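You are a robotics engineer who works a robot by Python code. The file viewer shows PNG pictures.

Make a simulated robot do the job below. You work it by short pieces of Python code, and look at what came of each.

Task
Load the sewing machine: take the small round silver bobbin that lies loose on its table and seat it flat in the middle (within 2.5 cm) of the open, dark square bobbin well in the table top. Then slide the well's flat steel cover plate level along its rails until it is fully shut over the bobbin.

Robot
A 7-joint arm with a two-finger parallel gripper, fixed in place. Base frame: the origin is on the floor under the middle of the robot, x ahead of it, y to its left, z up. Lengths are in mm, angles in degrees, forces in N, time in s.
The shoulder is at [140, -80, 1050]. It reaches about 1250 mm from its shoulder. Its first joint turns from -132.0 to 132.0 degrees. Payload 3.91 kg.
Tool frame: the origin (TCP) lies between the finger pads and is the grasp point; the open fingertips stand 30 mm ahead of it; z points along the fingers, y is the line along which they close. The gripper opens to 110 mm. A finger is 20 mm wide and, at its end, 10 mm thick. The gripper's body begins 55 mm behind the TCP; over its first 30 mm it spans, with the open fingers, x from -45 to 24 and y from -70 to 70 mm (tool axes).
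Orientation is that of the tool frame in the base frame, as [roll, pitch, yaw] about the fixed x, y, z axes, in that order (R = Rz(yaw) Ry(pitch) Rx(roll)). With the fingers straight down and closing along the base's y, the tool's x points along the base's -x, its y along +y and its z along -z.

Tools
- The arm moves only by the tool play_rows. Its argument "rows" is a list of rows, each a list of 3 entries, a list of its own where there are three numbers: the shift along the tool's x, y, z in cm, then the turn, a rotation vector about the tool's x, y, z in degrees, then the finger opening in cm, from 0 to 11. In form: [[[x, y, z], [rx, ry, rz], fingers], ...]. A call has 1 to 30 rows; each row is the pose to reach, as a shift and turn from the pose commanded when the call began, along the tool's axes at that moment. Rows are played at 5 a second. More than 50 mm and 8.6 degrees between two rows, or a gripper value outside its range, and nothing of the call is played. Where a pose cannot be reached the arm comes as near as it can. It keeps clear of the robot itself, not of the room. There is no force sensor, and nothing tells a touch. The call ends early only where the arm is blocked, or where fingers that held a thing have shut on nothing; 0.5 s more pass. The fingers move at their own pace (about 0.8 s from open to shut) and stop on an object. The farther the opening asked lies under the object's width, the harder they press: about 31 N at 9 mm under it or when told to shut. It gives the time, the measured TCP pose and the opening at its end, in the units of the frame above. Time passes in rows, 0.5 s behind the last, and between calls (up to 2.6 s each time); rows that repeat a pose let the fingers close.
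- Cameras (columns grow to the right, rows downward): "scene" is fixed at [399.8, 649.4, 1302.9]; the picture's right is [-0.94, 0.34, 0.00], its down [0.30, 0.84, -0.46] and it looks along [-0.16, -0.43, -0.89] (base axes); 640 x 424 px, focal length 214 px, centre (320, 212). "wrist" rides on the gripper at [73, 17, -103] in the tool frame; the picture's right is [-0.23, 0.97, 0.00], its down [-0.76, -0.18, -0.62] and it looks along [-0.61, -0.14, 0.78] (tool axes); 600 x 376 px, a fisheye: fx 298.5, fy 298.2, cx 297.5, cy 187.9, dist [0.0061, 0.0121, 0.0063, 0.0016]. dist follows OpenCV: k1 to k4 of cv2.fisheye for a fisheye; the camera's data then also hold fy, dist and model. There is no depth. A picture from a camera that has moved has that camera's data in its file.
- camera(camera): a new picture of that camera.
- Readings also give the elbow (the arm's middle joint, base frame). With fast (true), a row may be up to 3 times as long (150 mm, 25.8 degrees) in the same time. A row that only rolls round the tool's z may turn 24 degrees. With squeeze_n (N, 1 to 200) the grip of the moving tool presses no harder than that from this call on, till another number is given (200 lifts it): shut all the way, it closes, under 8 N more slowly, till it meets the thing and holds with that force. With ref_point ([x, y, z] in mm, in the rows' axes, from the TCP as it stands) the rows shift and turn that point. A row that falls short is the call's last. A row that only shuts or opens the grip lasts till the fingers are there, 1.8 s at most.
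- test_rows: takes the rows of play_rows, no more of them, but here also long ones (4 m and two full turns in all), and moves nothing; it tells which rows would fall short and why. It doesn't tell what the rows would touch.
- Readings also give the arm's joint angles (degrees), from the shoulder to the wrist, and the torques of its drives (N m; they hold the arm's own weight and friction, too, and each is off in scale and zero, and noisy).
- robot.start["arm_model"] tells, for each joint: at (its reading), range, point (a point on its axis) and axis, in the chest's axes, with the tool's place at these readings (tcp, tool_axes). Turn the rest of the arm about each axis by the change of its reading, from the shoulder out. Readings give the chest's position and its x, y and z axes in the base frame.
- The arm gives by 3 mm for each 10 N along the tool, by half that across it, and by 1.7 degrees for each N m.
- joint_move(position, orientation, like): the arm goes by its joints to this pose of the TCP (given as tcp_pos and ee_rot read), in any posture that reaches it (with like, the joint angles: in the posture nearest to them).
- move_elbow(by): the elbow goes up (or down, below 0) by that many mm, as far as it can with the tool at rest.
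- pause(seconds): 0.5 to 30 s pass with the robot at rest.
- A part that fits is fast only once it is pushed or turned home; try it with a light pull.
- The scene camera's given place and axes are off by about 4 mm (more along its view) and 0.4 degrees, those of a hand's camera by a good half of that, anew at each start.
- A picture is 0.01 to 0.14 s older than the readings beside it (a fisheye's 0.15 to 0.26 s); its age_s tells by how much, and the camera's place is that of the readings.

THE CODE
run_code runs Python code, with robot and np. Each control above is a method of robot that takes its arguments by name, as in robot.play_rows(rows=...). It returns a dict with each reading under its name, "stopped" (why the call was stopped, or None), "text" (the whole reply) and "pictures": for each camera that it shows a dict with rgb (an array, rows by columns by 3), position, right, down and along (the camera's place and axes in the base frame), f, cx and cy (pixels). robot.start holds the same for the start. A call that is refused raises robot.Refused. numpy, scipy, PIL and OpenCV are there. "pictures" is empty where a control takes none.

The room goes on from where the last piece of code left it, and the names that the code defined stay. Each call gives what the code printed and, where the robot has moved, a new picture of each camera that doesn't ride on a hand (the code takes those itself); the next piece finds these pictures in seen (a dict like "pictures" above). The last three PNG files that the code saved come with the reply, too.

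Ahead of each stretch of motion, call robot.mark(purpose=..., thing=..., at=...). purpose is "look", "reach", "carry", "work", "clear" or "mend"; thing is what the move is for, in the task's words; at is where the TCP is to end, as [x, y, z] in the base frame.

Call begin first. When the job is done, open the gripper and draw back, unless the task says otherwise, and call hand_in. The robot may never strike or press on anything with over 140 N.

Request:
begin()

```text
The code runs in /workdir/runs/start0.
t: 0.0
tcp_pos: [584.1, 271.8, 958.4]
ee_rot: [-179.9, 0.0, 180.0]
gripper_width: 110.0
joint angles: [-38.8, 20.9, -0.4, 122.7, 0.3, 36.4, 38.2]
joint torques: [-0.26, -30.68, 0.02, -13.73, -0.18, -0.28, 0.02]
elbow: [323.0, 66.6, 1540.4]
chest position: [139.9, 0.9, 1051.3]
chest axes: [[1.0, -0.0002, -0.0001], [0.0002, 1.0, 0.0], [0.0001, 0.0, 1.0]]
at 0 s; pictures: scene
```

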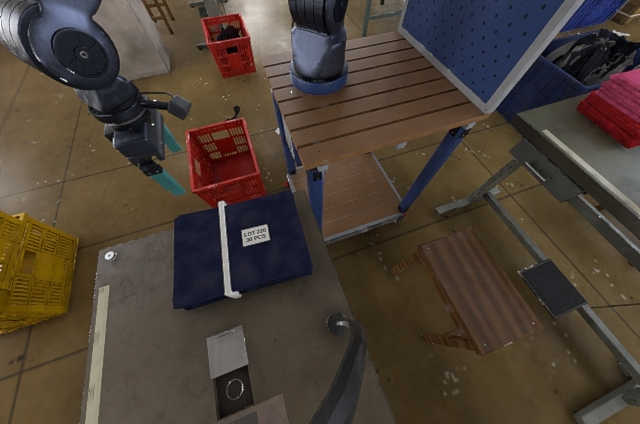

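```python
from PIL import Image
import cv2
print(robot.start.keys())
print(robot.start['arm_model'])
s=robot.camera(camera='scene'); w=robot.camera(camera='wrist')
S=s['pictures']['scene']; W=w['pictures']['wrist']
print({k:v for k,v in S.items() if k!='rgb'}); print({k:v for k,v in W.items() if k!='rgb'})
Image.fromarray(S['rgb']).resize((1920,1272),Image.LANCZOS).save('s.png')
Image.fromarray(W['rgb']).resize((1500,940),Image.LANCZOS).save('w.png')
Image.fromarray(S['rgb'][290:424,160:340]).resize((1440,1072),Image.BICUBIC).save('s2.png')
```

```text
dict_keys(['stopped', 'text', 't', 'tcp_pos', 'ee_rot', 'gripper_width', 'joint angles', 'joint torques', 'elbow', 'chest position', 'chest axes', 'pictures', 'arm_model'])
{'at': [-38.79, 20.92, -0.42, 122.66, 0.25, 36.42, 38.2], 'range': [[-129.0, 129.0], [-84.0, 118.0], [-147.0, 147.0], [2.0, 147.0], [-164.0, 164.0], [-115.0, 115.0], [-172.0, 172.0]], 'point': [[0.0, -80.0, -169.8], [-0.1, -80.0, 0.2], [45.1, -43.7, 151.7], [183.1, 66.8, 489.5], [285.7, 147.7, 387.4], [444.1, 272.3, 114.2], [444.1, 272.3, 44.2]], 'axis': [[0.0001, 0.0, -1.0], [-0.6264, 0.7795, 0.0], [0.2783, 0.2237, 0.9341], [-0.621, 0.7838, -0.0027], [0.4667, 0.3671, -0.8046], [-0.6182, 0.786, 0.0], [0.0001, 0.0, -1.0]], 'slides': [False, False, False, False, False, False, False], 'tcp': [444.1, 272.3, -90.8], 'tool_axes': [[-1.0, 0.0002, -0.0001], [0.0002, 1.0, 0.0], [0.0001, 0.0, -1.0]]}
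{'position': array([ 399.8,  649.4, 1302.9]), 'right': array([-0.9405,  0.3398,  0.    ]), 'down': array([ 0.3021,  0.8362, -0.4577]), 'along': array([-0.1555, -0.4305, -0.8891]), 'f': 214.5, 'cx': 320.0, 'cy': 212.0, 'age_s': 0.037}
{'position': array([ 513.2,  289.7, 1061.5]), 'right': array([2.264e-01, 9.741e-01, 9.000e-04]), 'down': array([ 0.7615, -0.1776,  0.6234]), 'along': array([ 0.6073, -0.1404, -0.7819]), 'f': 298.5, 'cx': 297.5, 'cy': 187.9, 'fy': 298.2, 'dist': array([0.0061, 0.0121, 0.0063, 0.0016]), 'model': 'fisheye', 'age_s': 0.213}
at 0 s; pictures: s.png, w.png, s2.png
```

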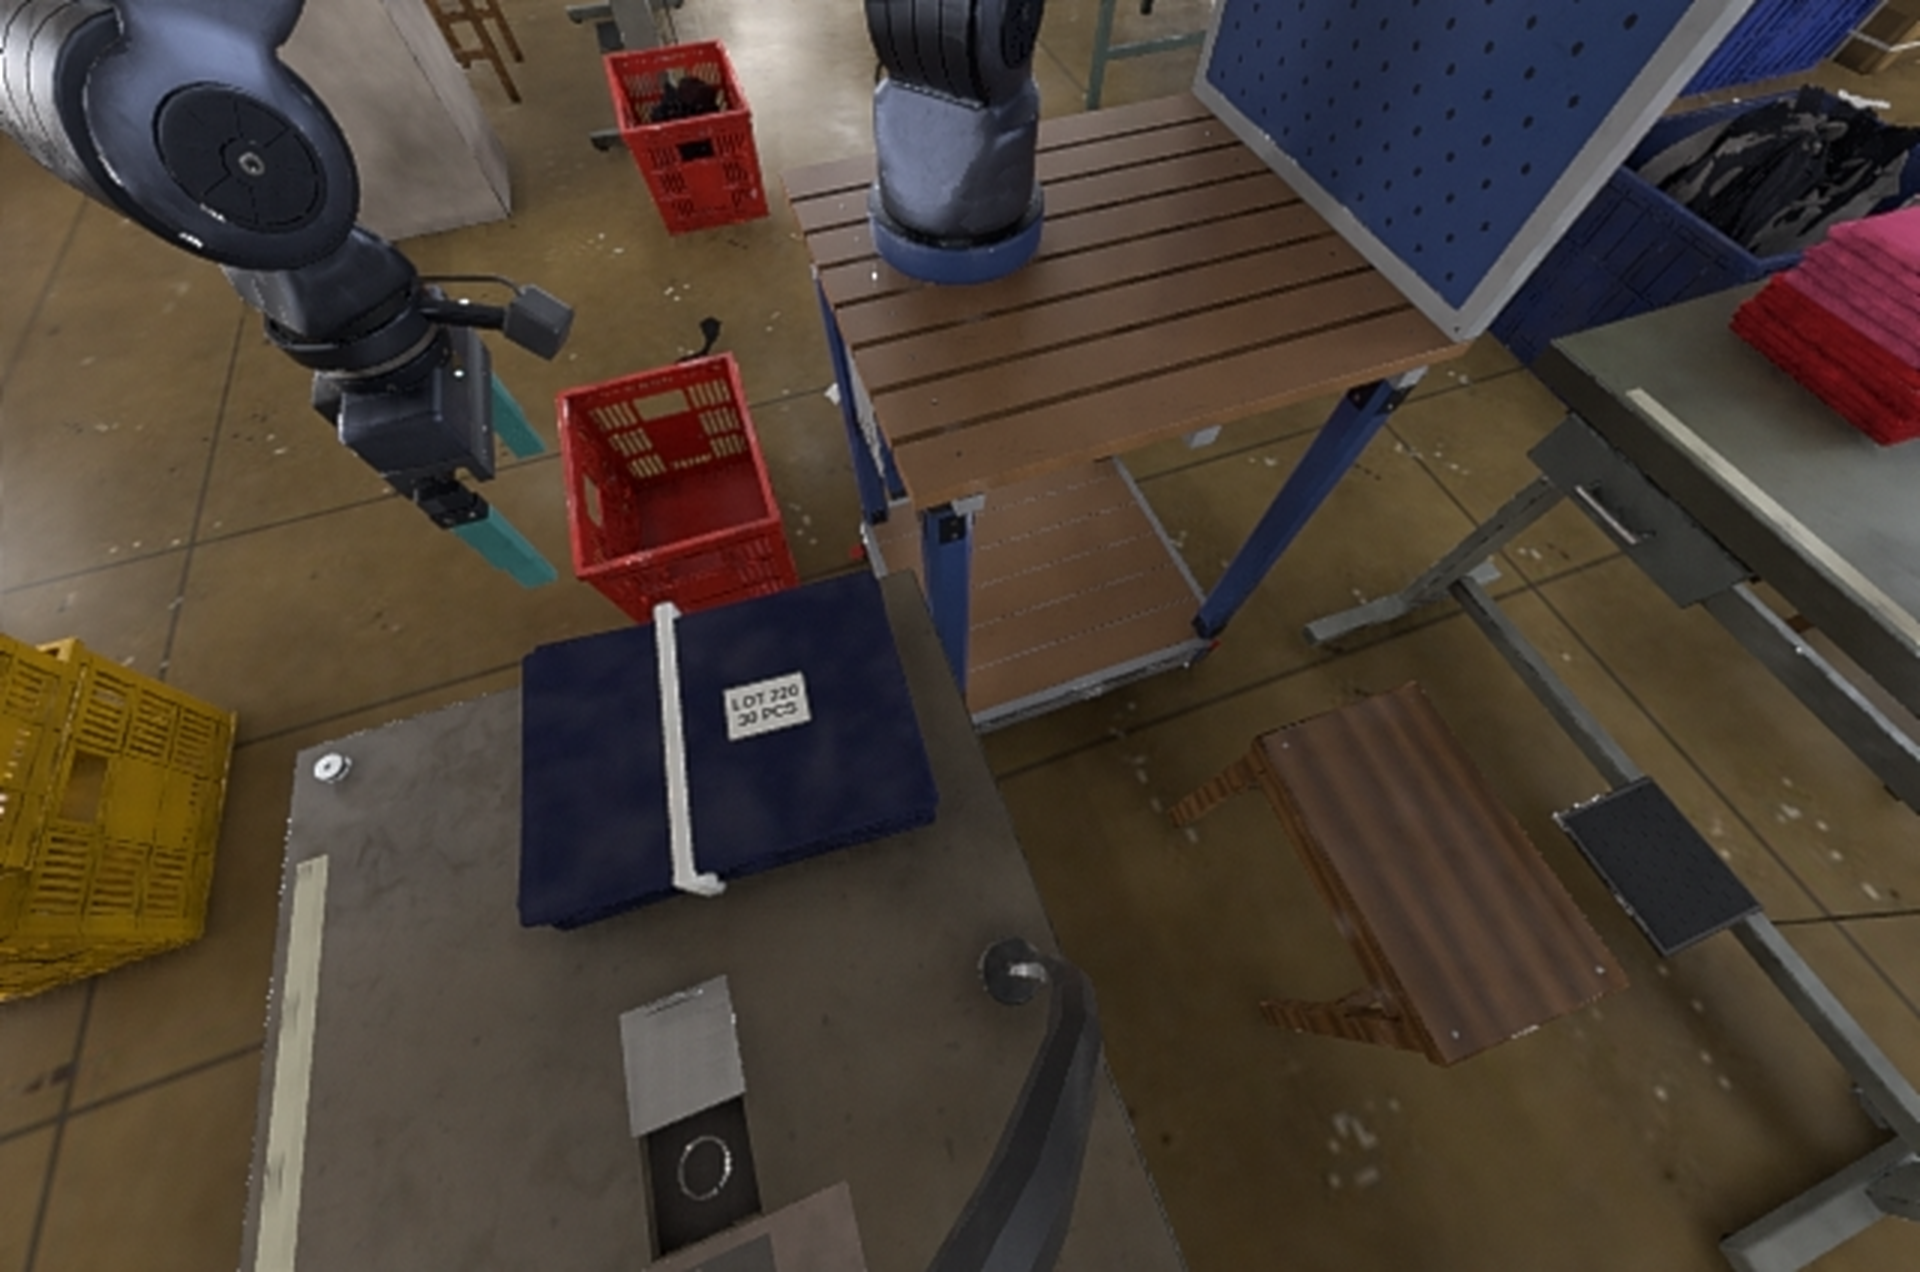

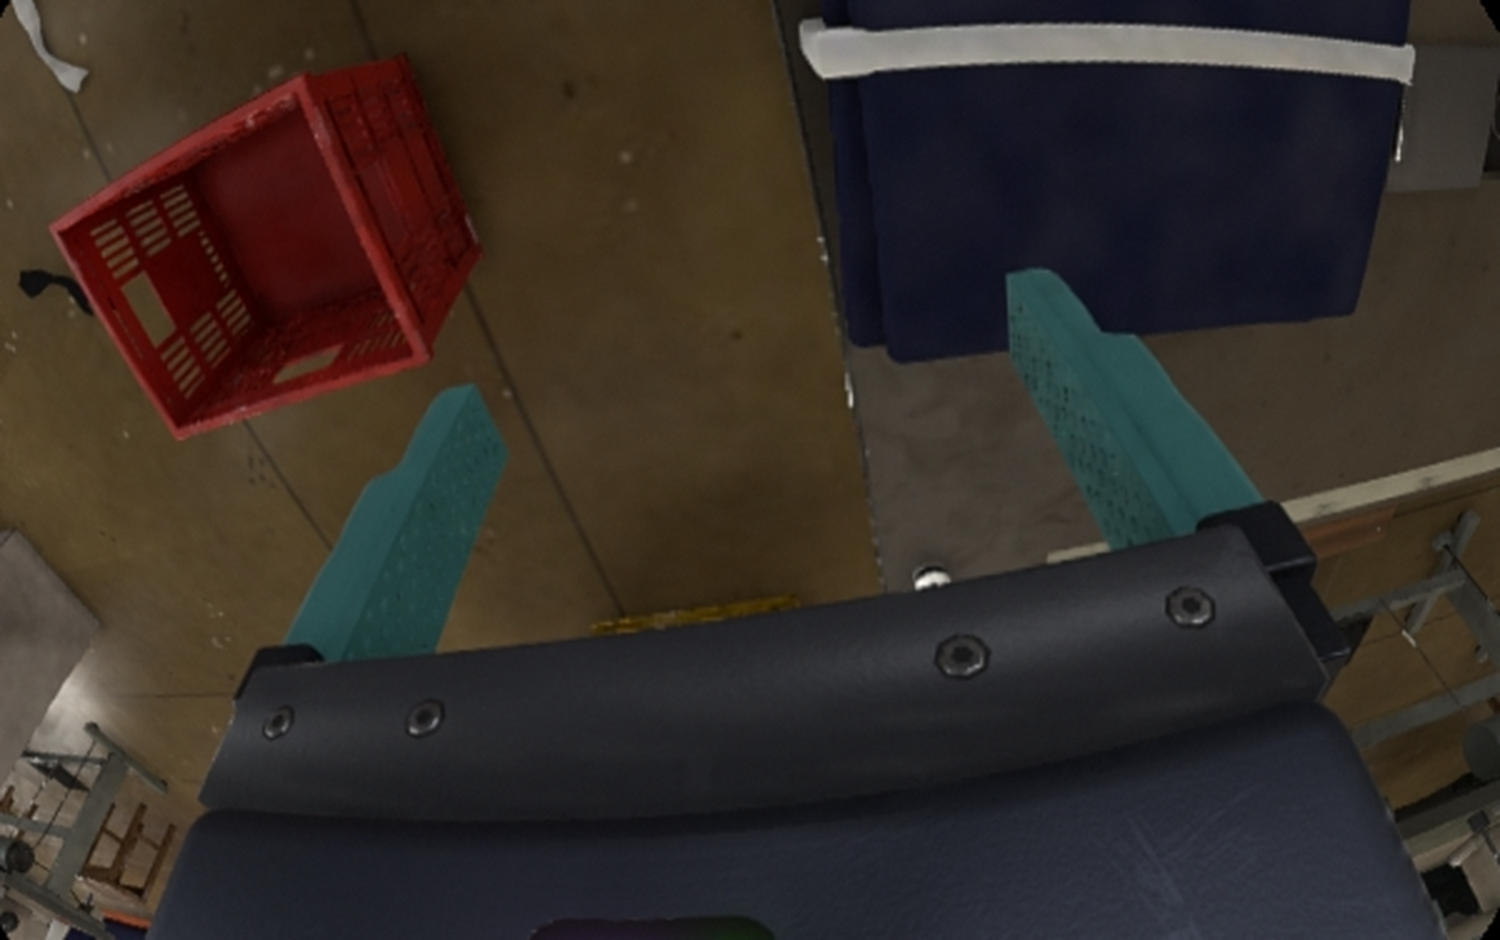

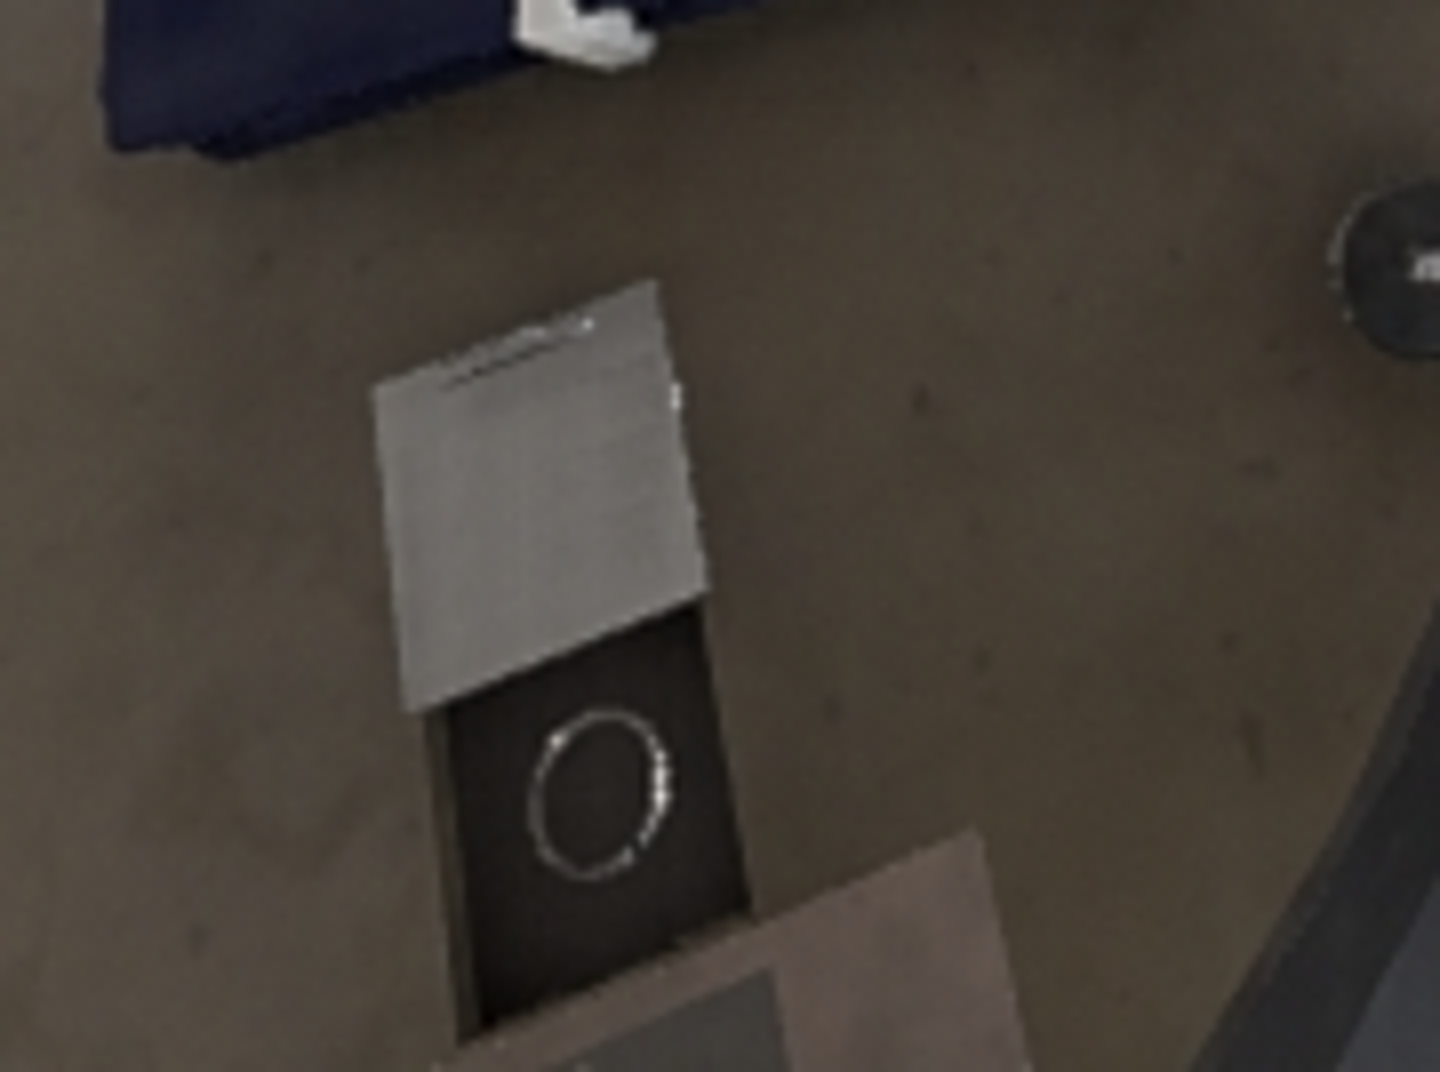

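```python
from scipy.spatial.transform import Rotation as Rot, Slerp
def ray(P,u,v):
    if P.get('model')=='fisheye':
        K=np.array([[P['f'],0,P['cx']],[0,P['fy'],P['cy']],[0,0,1.]])
        x=(u-P['cx'])/P['f']; y=(v-P['cy'])/P['fy']; td=np.hypot(x,y); t=td
        k=P['dist']
        for i in range(20): t=td/(1+k[0]*t**2+k[1]*t**4+k[2]*t**6+k[3]*t**8)
        d=np.array([x/td*np.sin(t),y/td*np.sin(t),np.cos(t)])
    else:
        d=np.array([(u-P['cx'])/P['f'],(v-P['cy'])/P['f'],1])
    r=d[0]*np.array(P['right'])+d[1]*np.array(P['down'])+d[2]*np.array(P['along'])
    return np.array(P['position'],float), r/np.linalg.norm(r)
def proj(P,X):
    d=np.array(X,float)-P['position']; x,y,z=d@P['right'],d@P['down'],d@P['along']
    if P.get('model')=='fisheye':
        r=np.hypot(x,y); t=np.arctan2(r,z); k=P['dist']; td=t*(1+k[0]*t**2+k[1]*t**4+k[2]*t**6+k[3]*t**8)
        return np.array([P['cx']+P['f']*td*x/r,P['cy']+P['fy']*td*y/r])
    return np.array([P['cx']+P['f']*x/z,P['cy']+P['f']*y/z])
def onz(P,u,v,z):
    o,r=ray(P,u,v); return o+r*(z-o[2])/r[2]
def tri(*obs):
    A=np.zeros((3,3));b=np.zeros(3);rs=[]
    for P,u,v in obs:
        o,r=ray(P,u,v);M=np.eye(3)-np.outer(r,r);A+=M;b+=M@o;rs.append((M,o))
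    X=np.linalg.solve(A,b); return X,[round(float(np.linalg.norm(M@(X-o))),1) for M,o in rs]
def crop(P,u0,v0,u1,v1,k,name,gain=1):
    im=np.clip(P['rgb'][v0:v1,u0:u1].astype(float)*gain,0,255).astype(np.uint8)
    Image.fromarray(im).resize(((u1-u0)*k,(v1-v0)*k),Image.BICUBIC).save(name)
np.set_printoptions(precision=1,suppress=True)
print(tri((S,110,255.5),(W,372.2,232.3)))
print(tri((S,160+405/8-.5,290+713/8-.5),(W,1480/2.5-.5,186/2.5-.5)))
crop(S,90,235,130,275,24,'a.png'); crop(W,345,210,395,250,20,'b.png'); crop(W,530,0,600,100,12,'c.png',1.8)
```

```text
(array([850.8, 325.4, 766.1]), [0.6, 0.6])
(array([642.8, 668.9, 763.3]), [0.1, 0.1])
at 0 s; pictures: a.png, b.png, c.png
```

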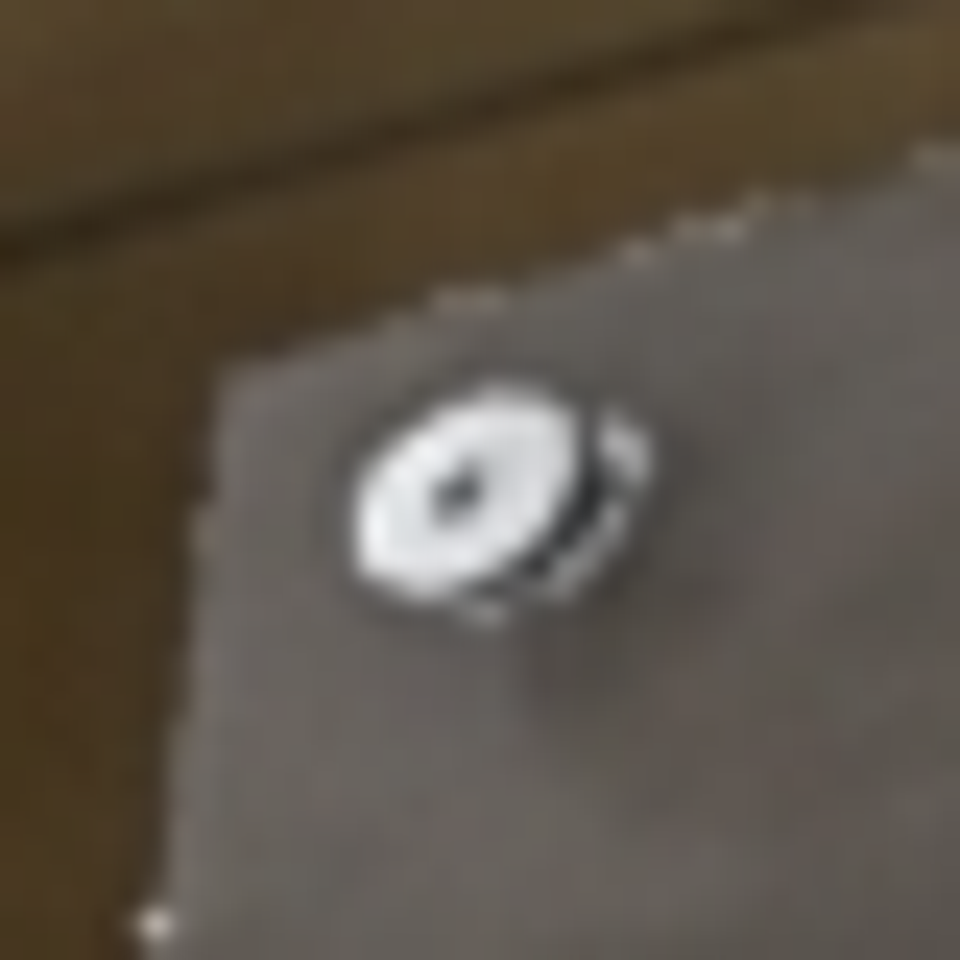

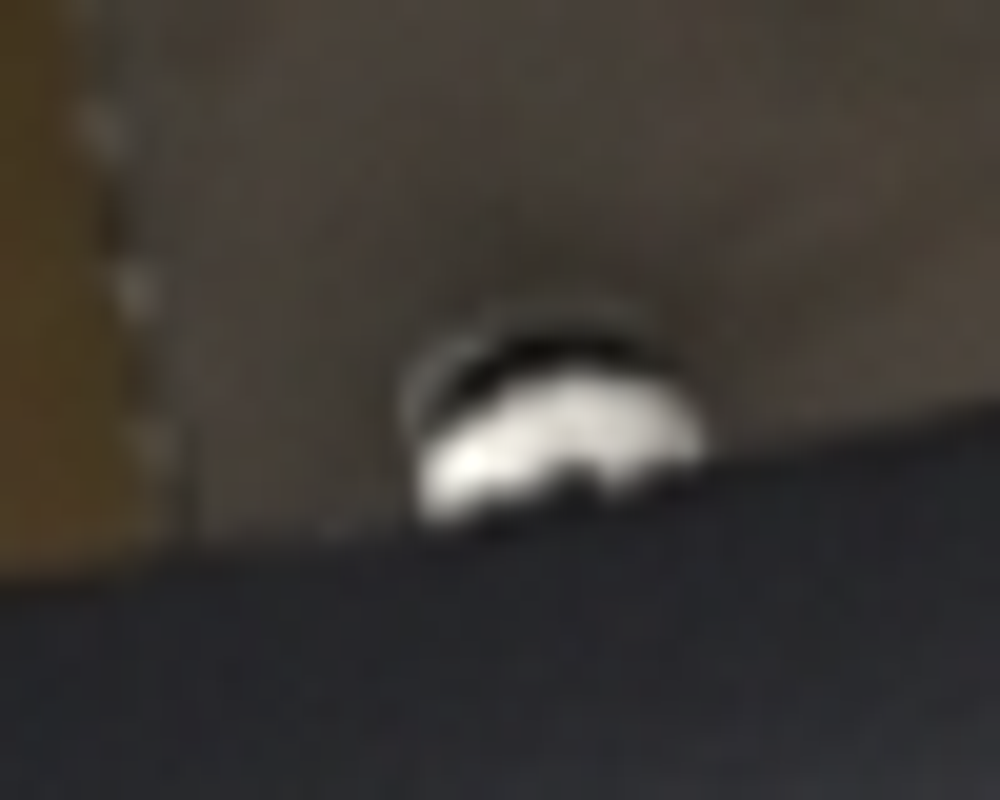

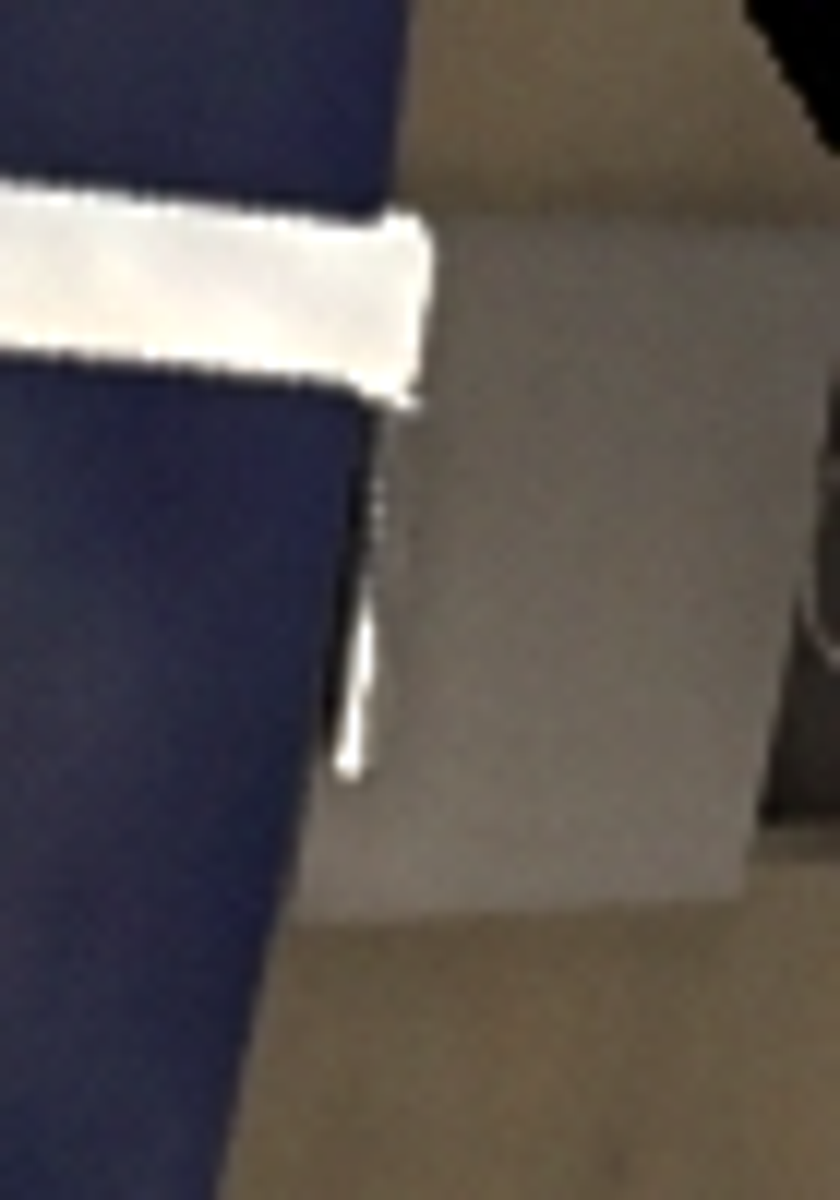

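```python
print('bob',tri((S,90+458/24-.5,235+490/24-.5),(W,345+572/20-.5,210+482/20-.5)))
print('bob+.5',tri((S,90+458/24,235+490/24),(W,345+572/20-.5,210+482/20-.5)))
print('pl',tri((S,160+405/8-.5,290+713/8-.5),(W,530+742/12-.5,895/12-.5)))
def projN(P,X):
    d=X-P['position']; x,y,z=d@P['right'],d@P['down'],d@P['along']
    if P.get('model')=='fisheye':
        r=np.hypot(x,y); t=np.arctan2(r,z); k=P['dist']; td=t*(1+k[0]*t**2+k[1]*t**4+k[2]*t**6+k[3]*t**8)
        return P['cx']+P['f']*td*x/r,P['cy']+P['fy']*td*y/r
    return P['cx']+P['f']*x/z,P['cy']+P['f']*y/z
def top(P,x0,x1,y0,y1,z,k,name,gain=1.5,step=50):
    xs=np.arange(x0,x1,1/k); ys=np.arange(y1,y0,-1/k)
    X,Y=np.meshgrid(xs,ys); u,v=projN(P,np.stack([X,Y,np.full_like(X,z)],-1))
    im=cv2.remap(P['rgb'],u.astype(np.float32),v.astype(np.float32),cv2.INTER_CUBIC)
    im=np.clip(im*float(gain),0,255).astype(np.uint8)
    o=im.copy()
    for x in range(int(np.ceil(x0/step)*step),x1,step):
        cv2.line(o,(int((x-x0)*k),0),(int((x-x0)*k),im.shape[0]),(0,255,0),1)
    for y in range(int(np.ceil(y0/step)*step),y1,step):
        cv2.line(o,(0,int((y1-y)*k)),(im.shape[1],int((y1-y)*k)),(0,255,0),1)
    im=cv2.addWeighted(im,.7,o,.3,0)
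    for x in range(int(np.ceil(x0/step)*step),x1,step): cv2.putText(im,str(x),(int((x-x0)*k)+2,14),0,.45,(255,255,0),1)
    for y in range(int(np.ceil(y0/step)*step),y1,step): cv2.putText(im,str(y),(2,int((y1-y)*k)-2),0,.45,(255,255,0),1)
    Image.fromarray(im).save(name)
top(S,300,950,230,900,758,1.7,'a.png')
top(S,520,700,550,800,760,5,'b.png',2,20)
for nm,(a,b) in dict(p1=(374,388),p2=(655,281),p3=(708,590),p4=(405,713),w1=(752,912),w2=(458,1046),ring=(600,793),ridge1=(440,372),ridge2=(590,322)).items():
    print(nm,onz(S,160+a/8-.5,290+b/8-.5,762))
crop(S,180,340,400,424,8,'c.png',2)
```

```text
bob (array([849.5, 325.9, 771. ]), [1.3, 1.3])
bob+.5 (array([850.5, 326.2, 769.3]), [0.6, 0.6])
pl (array([643.1, 668.9, 763. ]), [0.0, 0.0])
p1 [643.  593.6 762. ]
p2 [566.4 593.8 762. ]
p3 [566.4 669.5 762. ]
p4 [643.6 669.  762. ]
w1 [568.9 737.2 762. ]
w2 [639.3 737.7 762. ]
ring [599.8 701.8 762. ]
ridge1 [625.6 595.8 762. ]
ridge2 [585.1 597.7 762. ]
at 0 s; pictures: a.png, b.png, c.png
```

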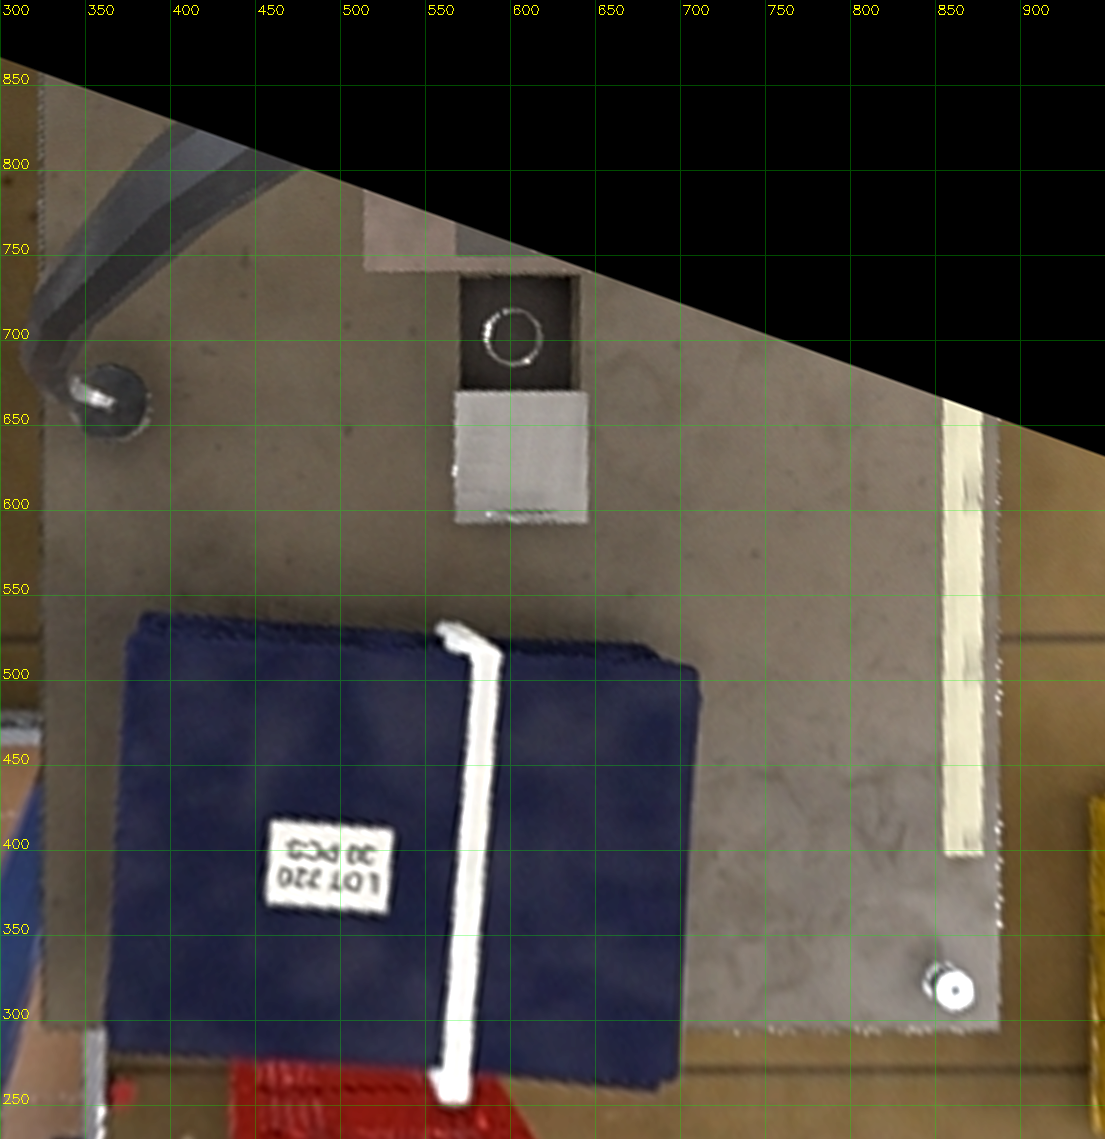

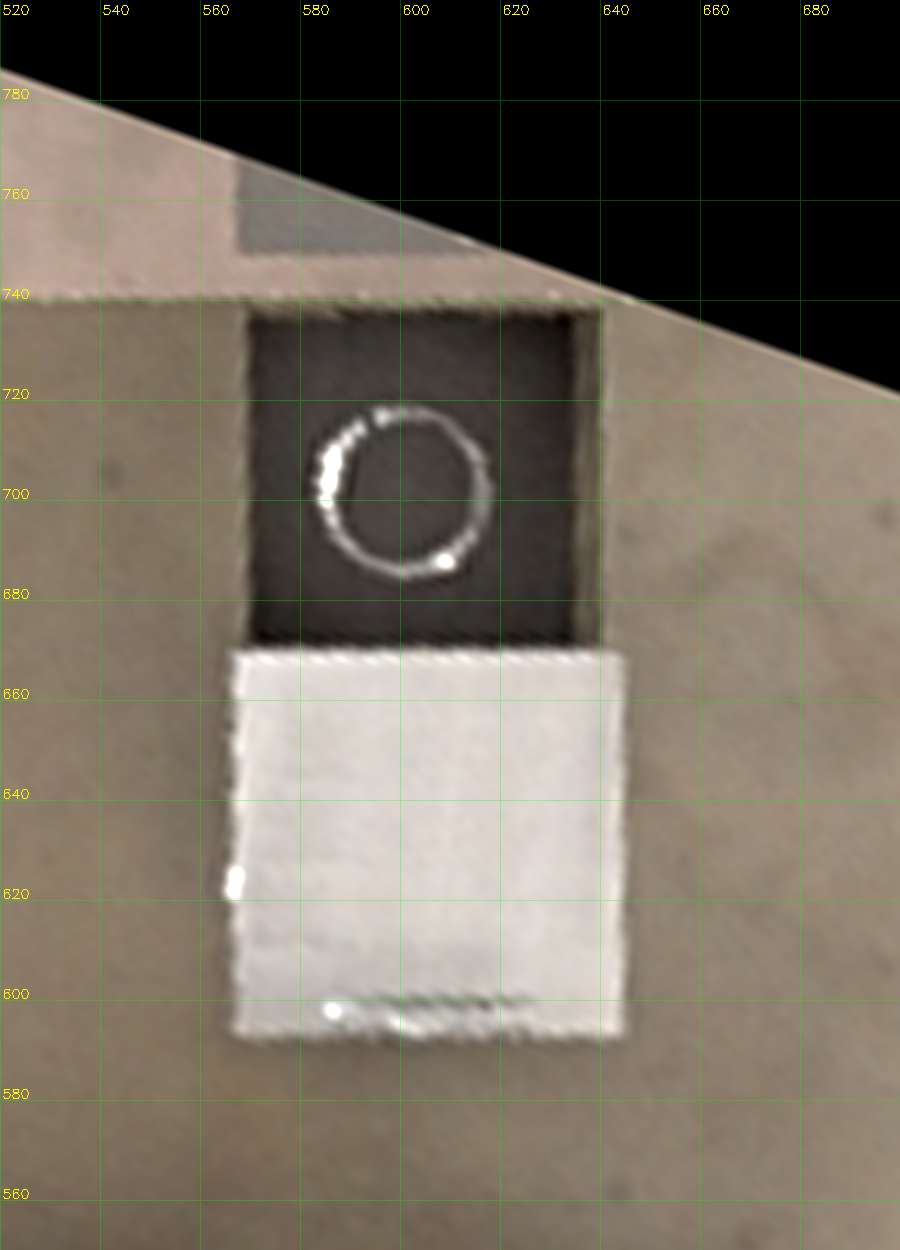

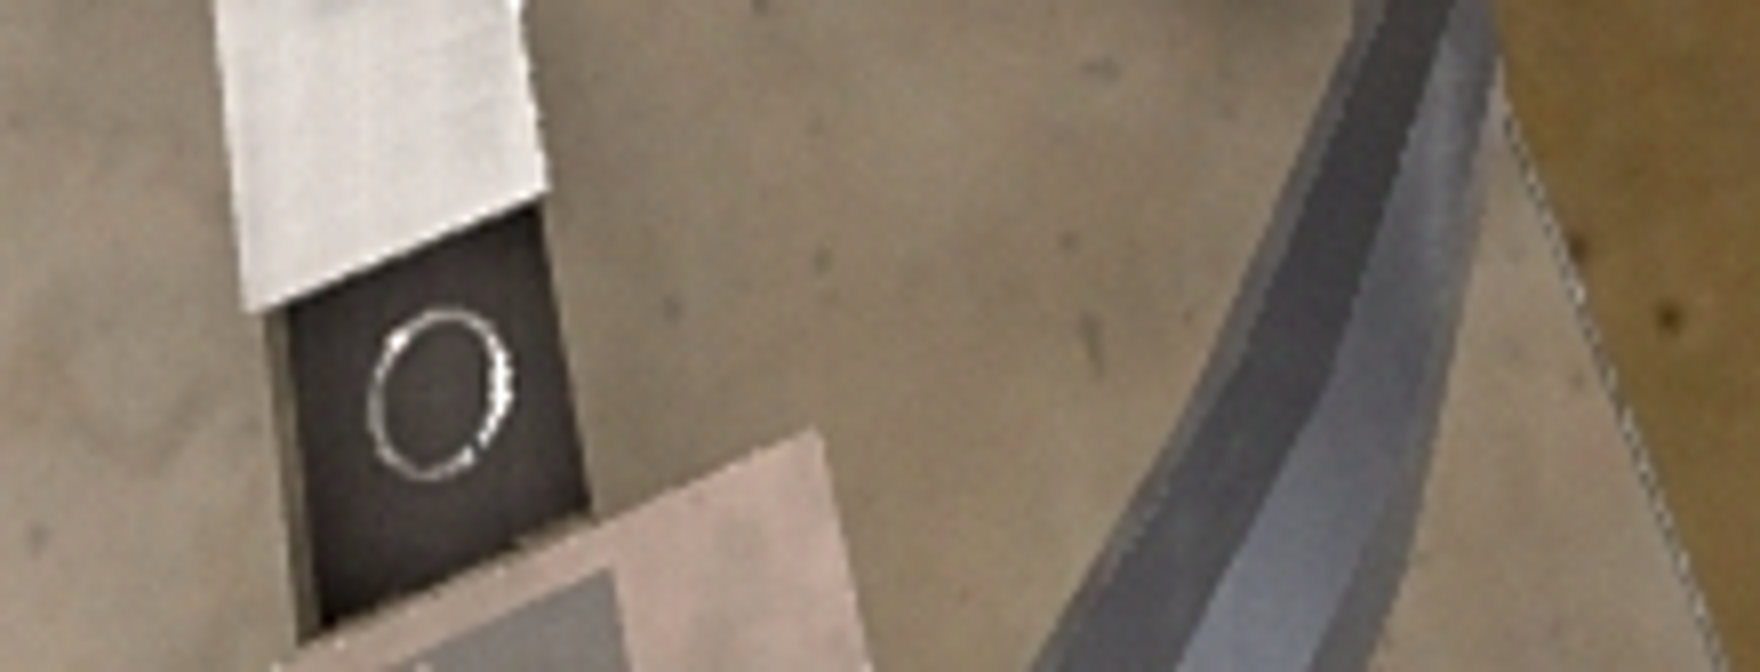

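```python
R0=Rot.from_euler('xyz',[180,0,180],degrees=True)
def RR(yaw,lean=0):  # lean>0: hand's back leans toward the tool's +x side (camera side)
    return Rot.from_euler('z',yaw,degrees=True)*Rot.from_euler('y',-lean,degrees=True)*R0
print(RR(90,20).as_matrix())
Rm=Rot.from_euler('xyz',w['ee_rot'],degrees=True) if 'ee_rot' in w else R0
pm=np.array(w.get('tcp_pos',robot.start['tcp_pos']))
camT={k:Rm.inv().apply(W[k]) for k in('right','down','along')}; camT['position']=Rm.inv().apply(W['position']-pm)
def camat(p,R):
    C=dict(W); C.update({k:R.apply(camT[k]) for k in('right','down','along')}); C['position']=np.array(p)+R.apply(camT['position']); return C
ims=[]
for p,yaw in [((790,314,915),55),((800,316,900),65),((820,320,880),65),((830,322,870),72)]:
    C=camat(p,RR(yaw)); im=W['rgb'].copy()
    for X,c in [((851,326,770),(255,255,255)),((605,703,760),(255,255,0))]+[((x,y,z),(255,0,0)) for x in(565,645) for y in (750,) for z in range(760,1100,40)]:
        u,v=proj(C,X); cv2.circle(im,(int(u),int(v)),2,c,-1)
    ims.append(im)
Image.fromarray(np.vstack([np.hstack(ims[:2]),np.hstack(ims[2:])])).save('a.png')
print(w['text'])
print('bundle',tri((S,520/3,925/3),(W,1355/2.5,313/2.5)))
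```

```text
[[-0.  -1.  -0. ]
 [-0.9  0.   0.3]
 [-0.3  0.  -0.9]]
taken
bundle (array([671.2, 524.3, 826.4]), [0.1, 0.1])
at 0 s; pictures: a.png
```

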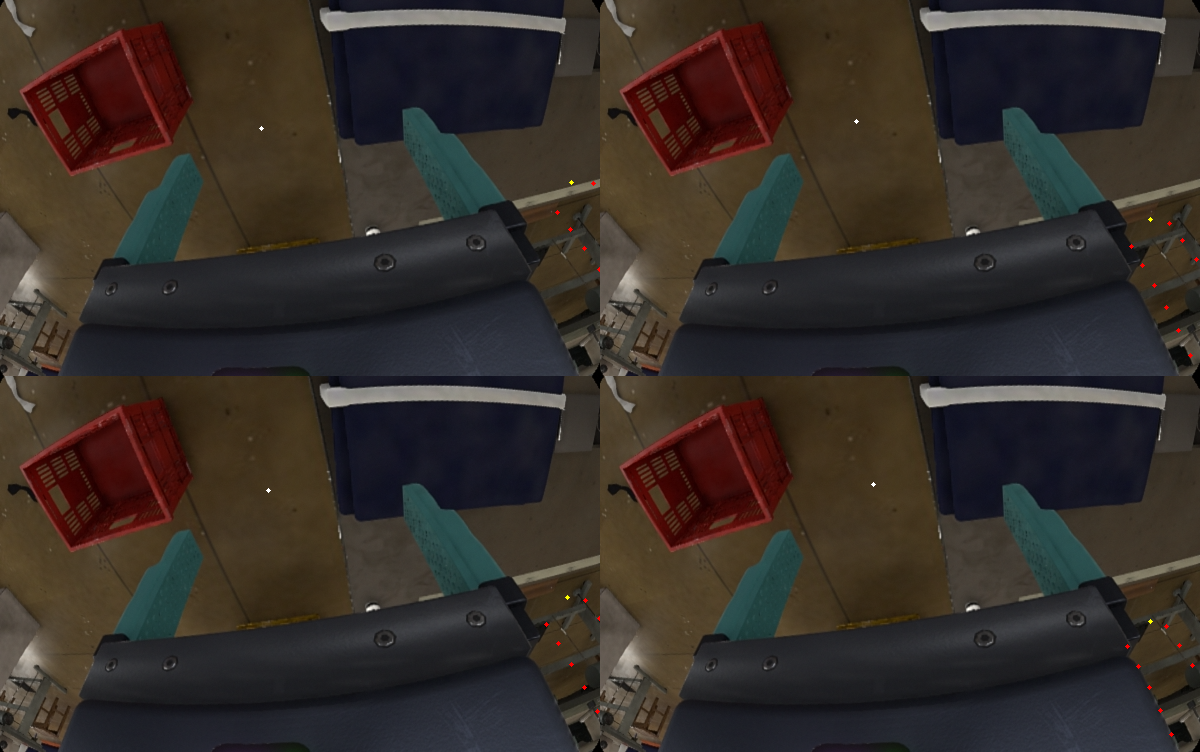

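```python
ims=[]
for p,yaw,l in [((810,305,880),68,12),((815,305,880),72,12),((825,305,870),76,15),((830,300,860),80,15)]:
    C=camat(p,RR(yaw,l)); im=W['rgb'].copy()
    for X,c in [((851,326,770),(255,255,255)),((605,703,760),(255,255,0))]+[((x,y,z),(255,0,0)) for x in(565,645) for y in (750,) for z in range(760,1100,40)]:
        u,v=proj(C,X); cv2.circle(im,(int(u),int(v)),2,c,-1)
    ims.append(im)
Image.fromarray(np.vstack([np.hstack(ims[:2]),np.hstack(ims[2:])])).save('a.png')
from scipy.interpolate import PchipInterpolator
cmd=dict(p=np.array([584.1,272.0,958.7]),R=R0,g=110.,yaw=0.,lean=0.)
def plan(wps,vmax=40,wmax=7.5,nmin=2):
    # wps: (x,y,z,yaw,lean,grip); smooth path with eased timing
    Q=np.array([[*cmd['p'],cmd['yaw'],cmd['lean'],cmd['g']]]+[list(q) for q in wps],float)
    cost=lambda D: np.maximum(np.linalg.norm(D[:,:3],axis=1)/vmax,np.linalg.norm(D[:,3:5],axis=1)/wmax)+1e-6
    t=np.r_[0,np.cumsum(cost(np.diff(Q,axis=0)))]
    F=PchipInterpolator(t,Q); tt=np.linspace(0,t[-1],600); L=np.r_[0,np.cumsum(cost(np.diff(F(tt),axis=0)))]
    n=nmin
    while True:
        v=np.minimum(1,np.minimum(np.arange(1,n+1),np.arange(n,0,-1))/2.5)
        if v.sum()>=L[-1]: break
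        n+=1
    return F(np.interp(np.cumsum(v)/v.sum()*L[-1],L,tt))
def torows(Q):
    return [[(cmd['R'].inv().apply(q[:3]-cmd['p'])/10).tolist(),(cmd['R'].inv()*RR(q[3],q[4])).as_rotvec(degrees=True).tolist(),float(np.clip(q[5]/10,0,11))] for q in Q]
def play(Q,**kw):
    r=robot.play_rows(rows=torows(Q),**kw); q=np.array(Q[-1],float)
    cmd.update(p=q[:3].copy(),R=RR(q[3],q[4]),yaw=q[3],lean=q[4],g=q[5])
    print(r['text']); print('stopped:',r['stopped'],'cmd',q); return r
Q=plan([(720,292,925,40,7,80),(815,305,880,72,12,55)]); print(Q)
print(robot.test_rows(rows=torows(list(Q)+[np.array(q,float) for q in [(851,318,792,90,15,50),(800,400,900,90,15,22),(605,650,880,90,15,22),(605,695,778,90,15,22)]]))['text'])
```

```text
[[594.1 273.5 957.2   2.8   0.5 108. ]
 [613.8 276.5 953.7   8.3   1.5 103.9]
 [638.  280.1 948.5  15.2   2.8  98.8]
 [661.6 283.6 942.7  22.1   4.   93.6]
 [684.6 286.9 936.2  29.    5.2  88.4]
 [707.1 290.2 929.3  35.9   6.3  83.1]
 [729.  293.3 921.8  42.9   7.5  77.8]
 [750.4 296.3 913.4  49.8   8.6  72.4]
 [771.2 299.1 903.8  56.7   9.7  67. ]
 [791.4 301.9 893.4  63.7  10.7  61.6]
 [807.2 304.  884.6  69.2  11.6  57.2]
 [815.  305.  880.   72.   12.   55. ]]
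every row is in reach
at 0 s; pictures: scene, a.png
```

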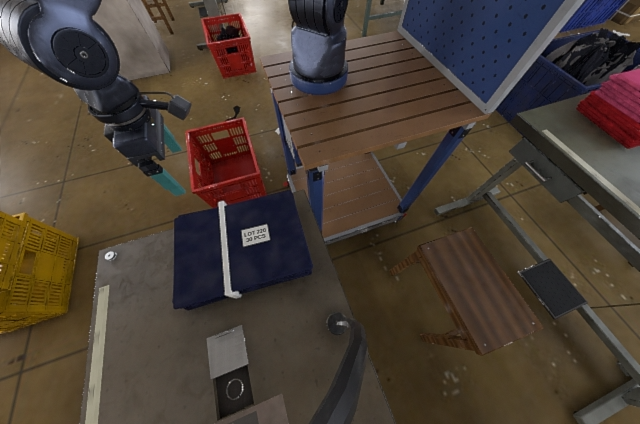

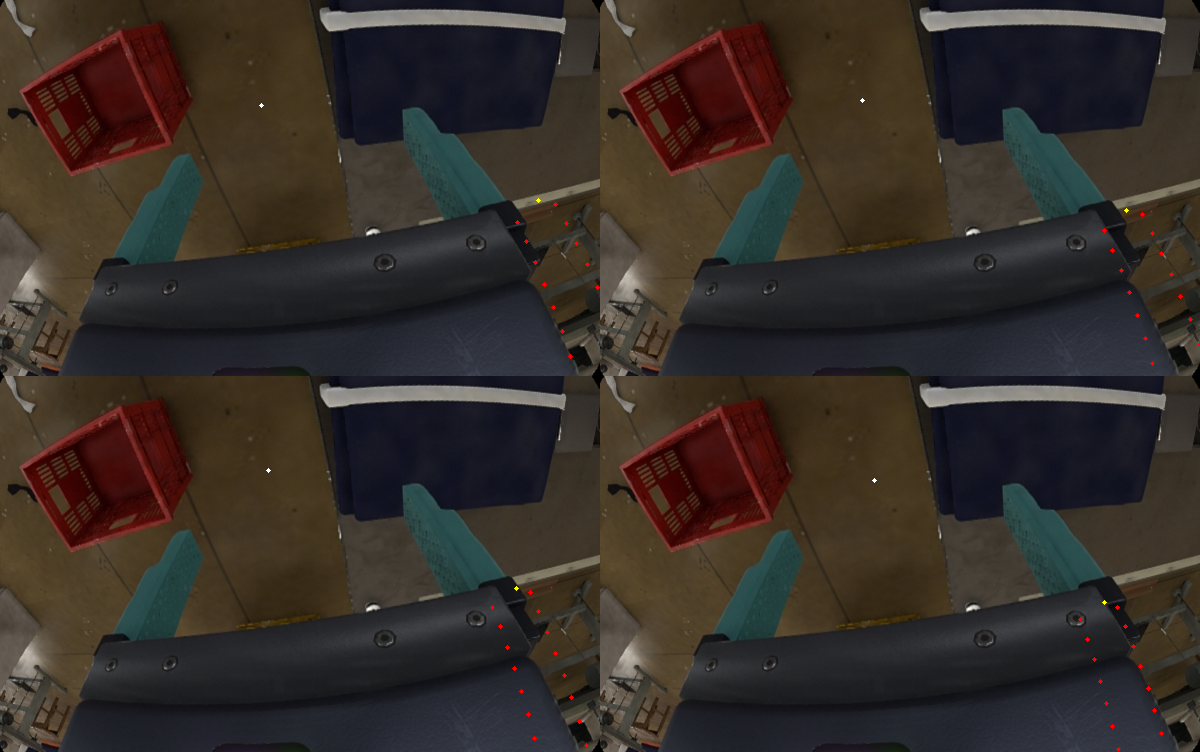

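```python
robot.mark(purpose='reach',thing='silver bobbin',at=[851,319,791])
r=play(plan([(720,292,927,37,7,82),(812,305,882,65,12,55)]))
W1=robot.camera(camera='wrist')['pictures']['wrist']; r1=r
crop(W1,0,0,600,376,3,'a.png',1.4); crop(W1,460,130,600,376,5,'b.png',1.8)
```

```text
t: 2.8
tcp_pos: [814.3, 303.9, 883.3]
ee_rot: [179.9, 11.9, -115.1]
gripper_width: 54.9
joint angles: [-13.1, 42.0, 20.3, 99.2, -11.7, 31.6, -28.2]
joint torques: [0.5, -42.92, 6.21, -13.97, 0.12, -0.64, 0.13]
elbow: [519.1, 22.7, 1426.1]
joints allow a turn about the tool's z of: [250.0, -180.0]
chest position: [139.9, 0.9, 1051.3]
chest axes: [[1.0, -0.0002, -0.0001], [0.0002, 1.0, 0.0], [0.0001, 0.0, 1.0]]
stopped: None cmd [812. 305. 882.  65.  12.  55.]
at 3 s; pictures: scene, a.png, b.png
```

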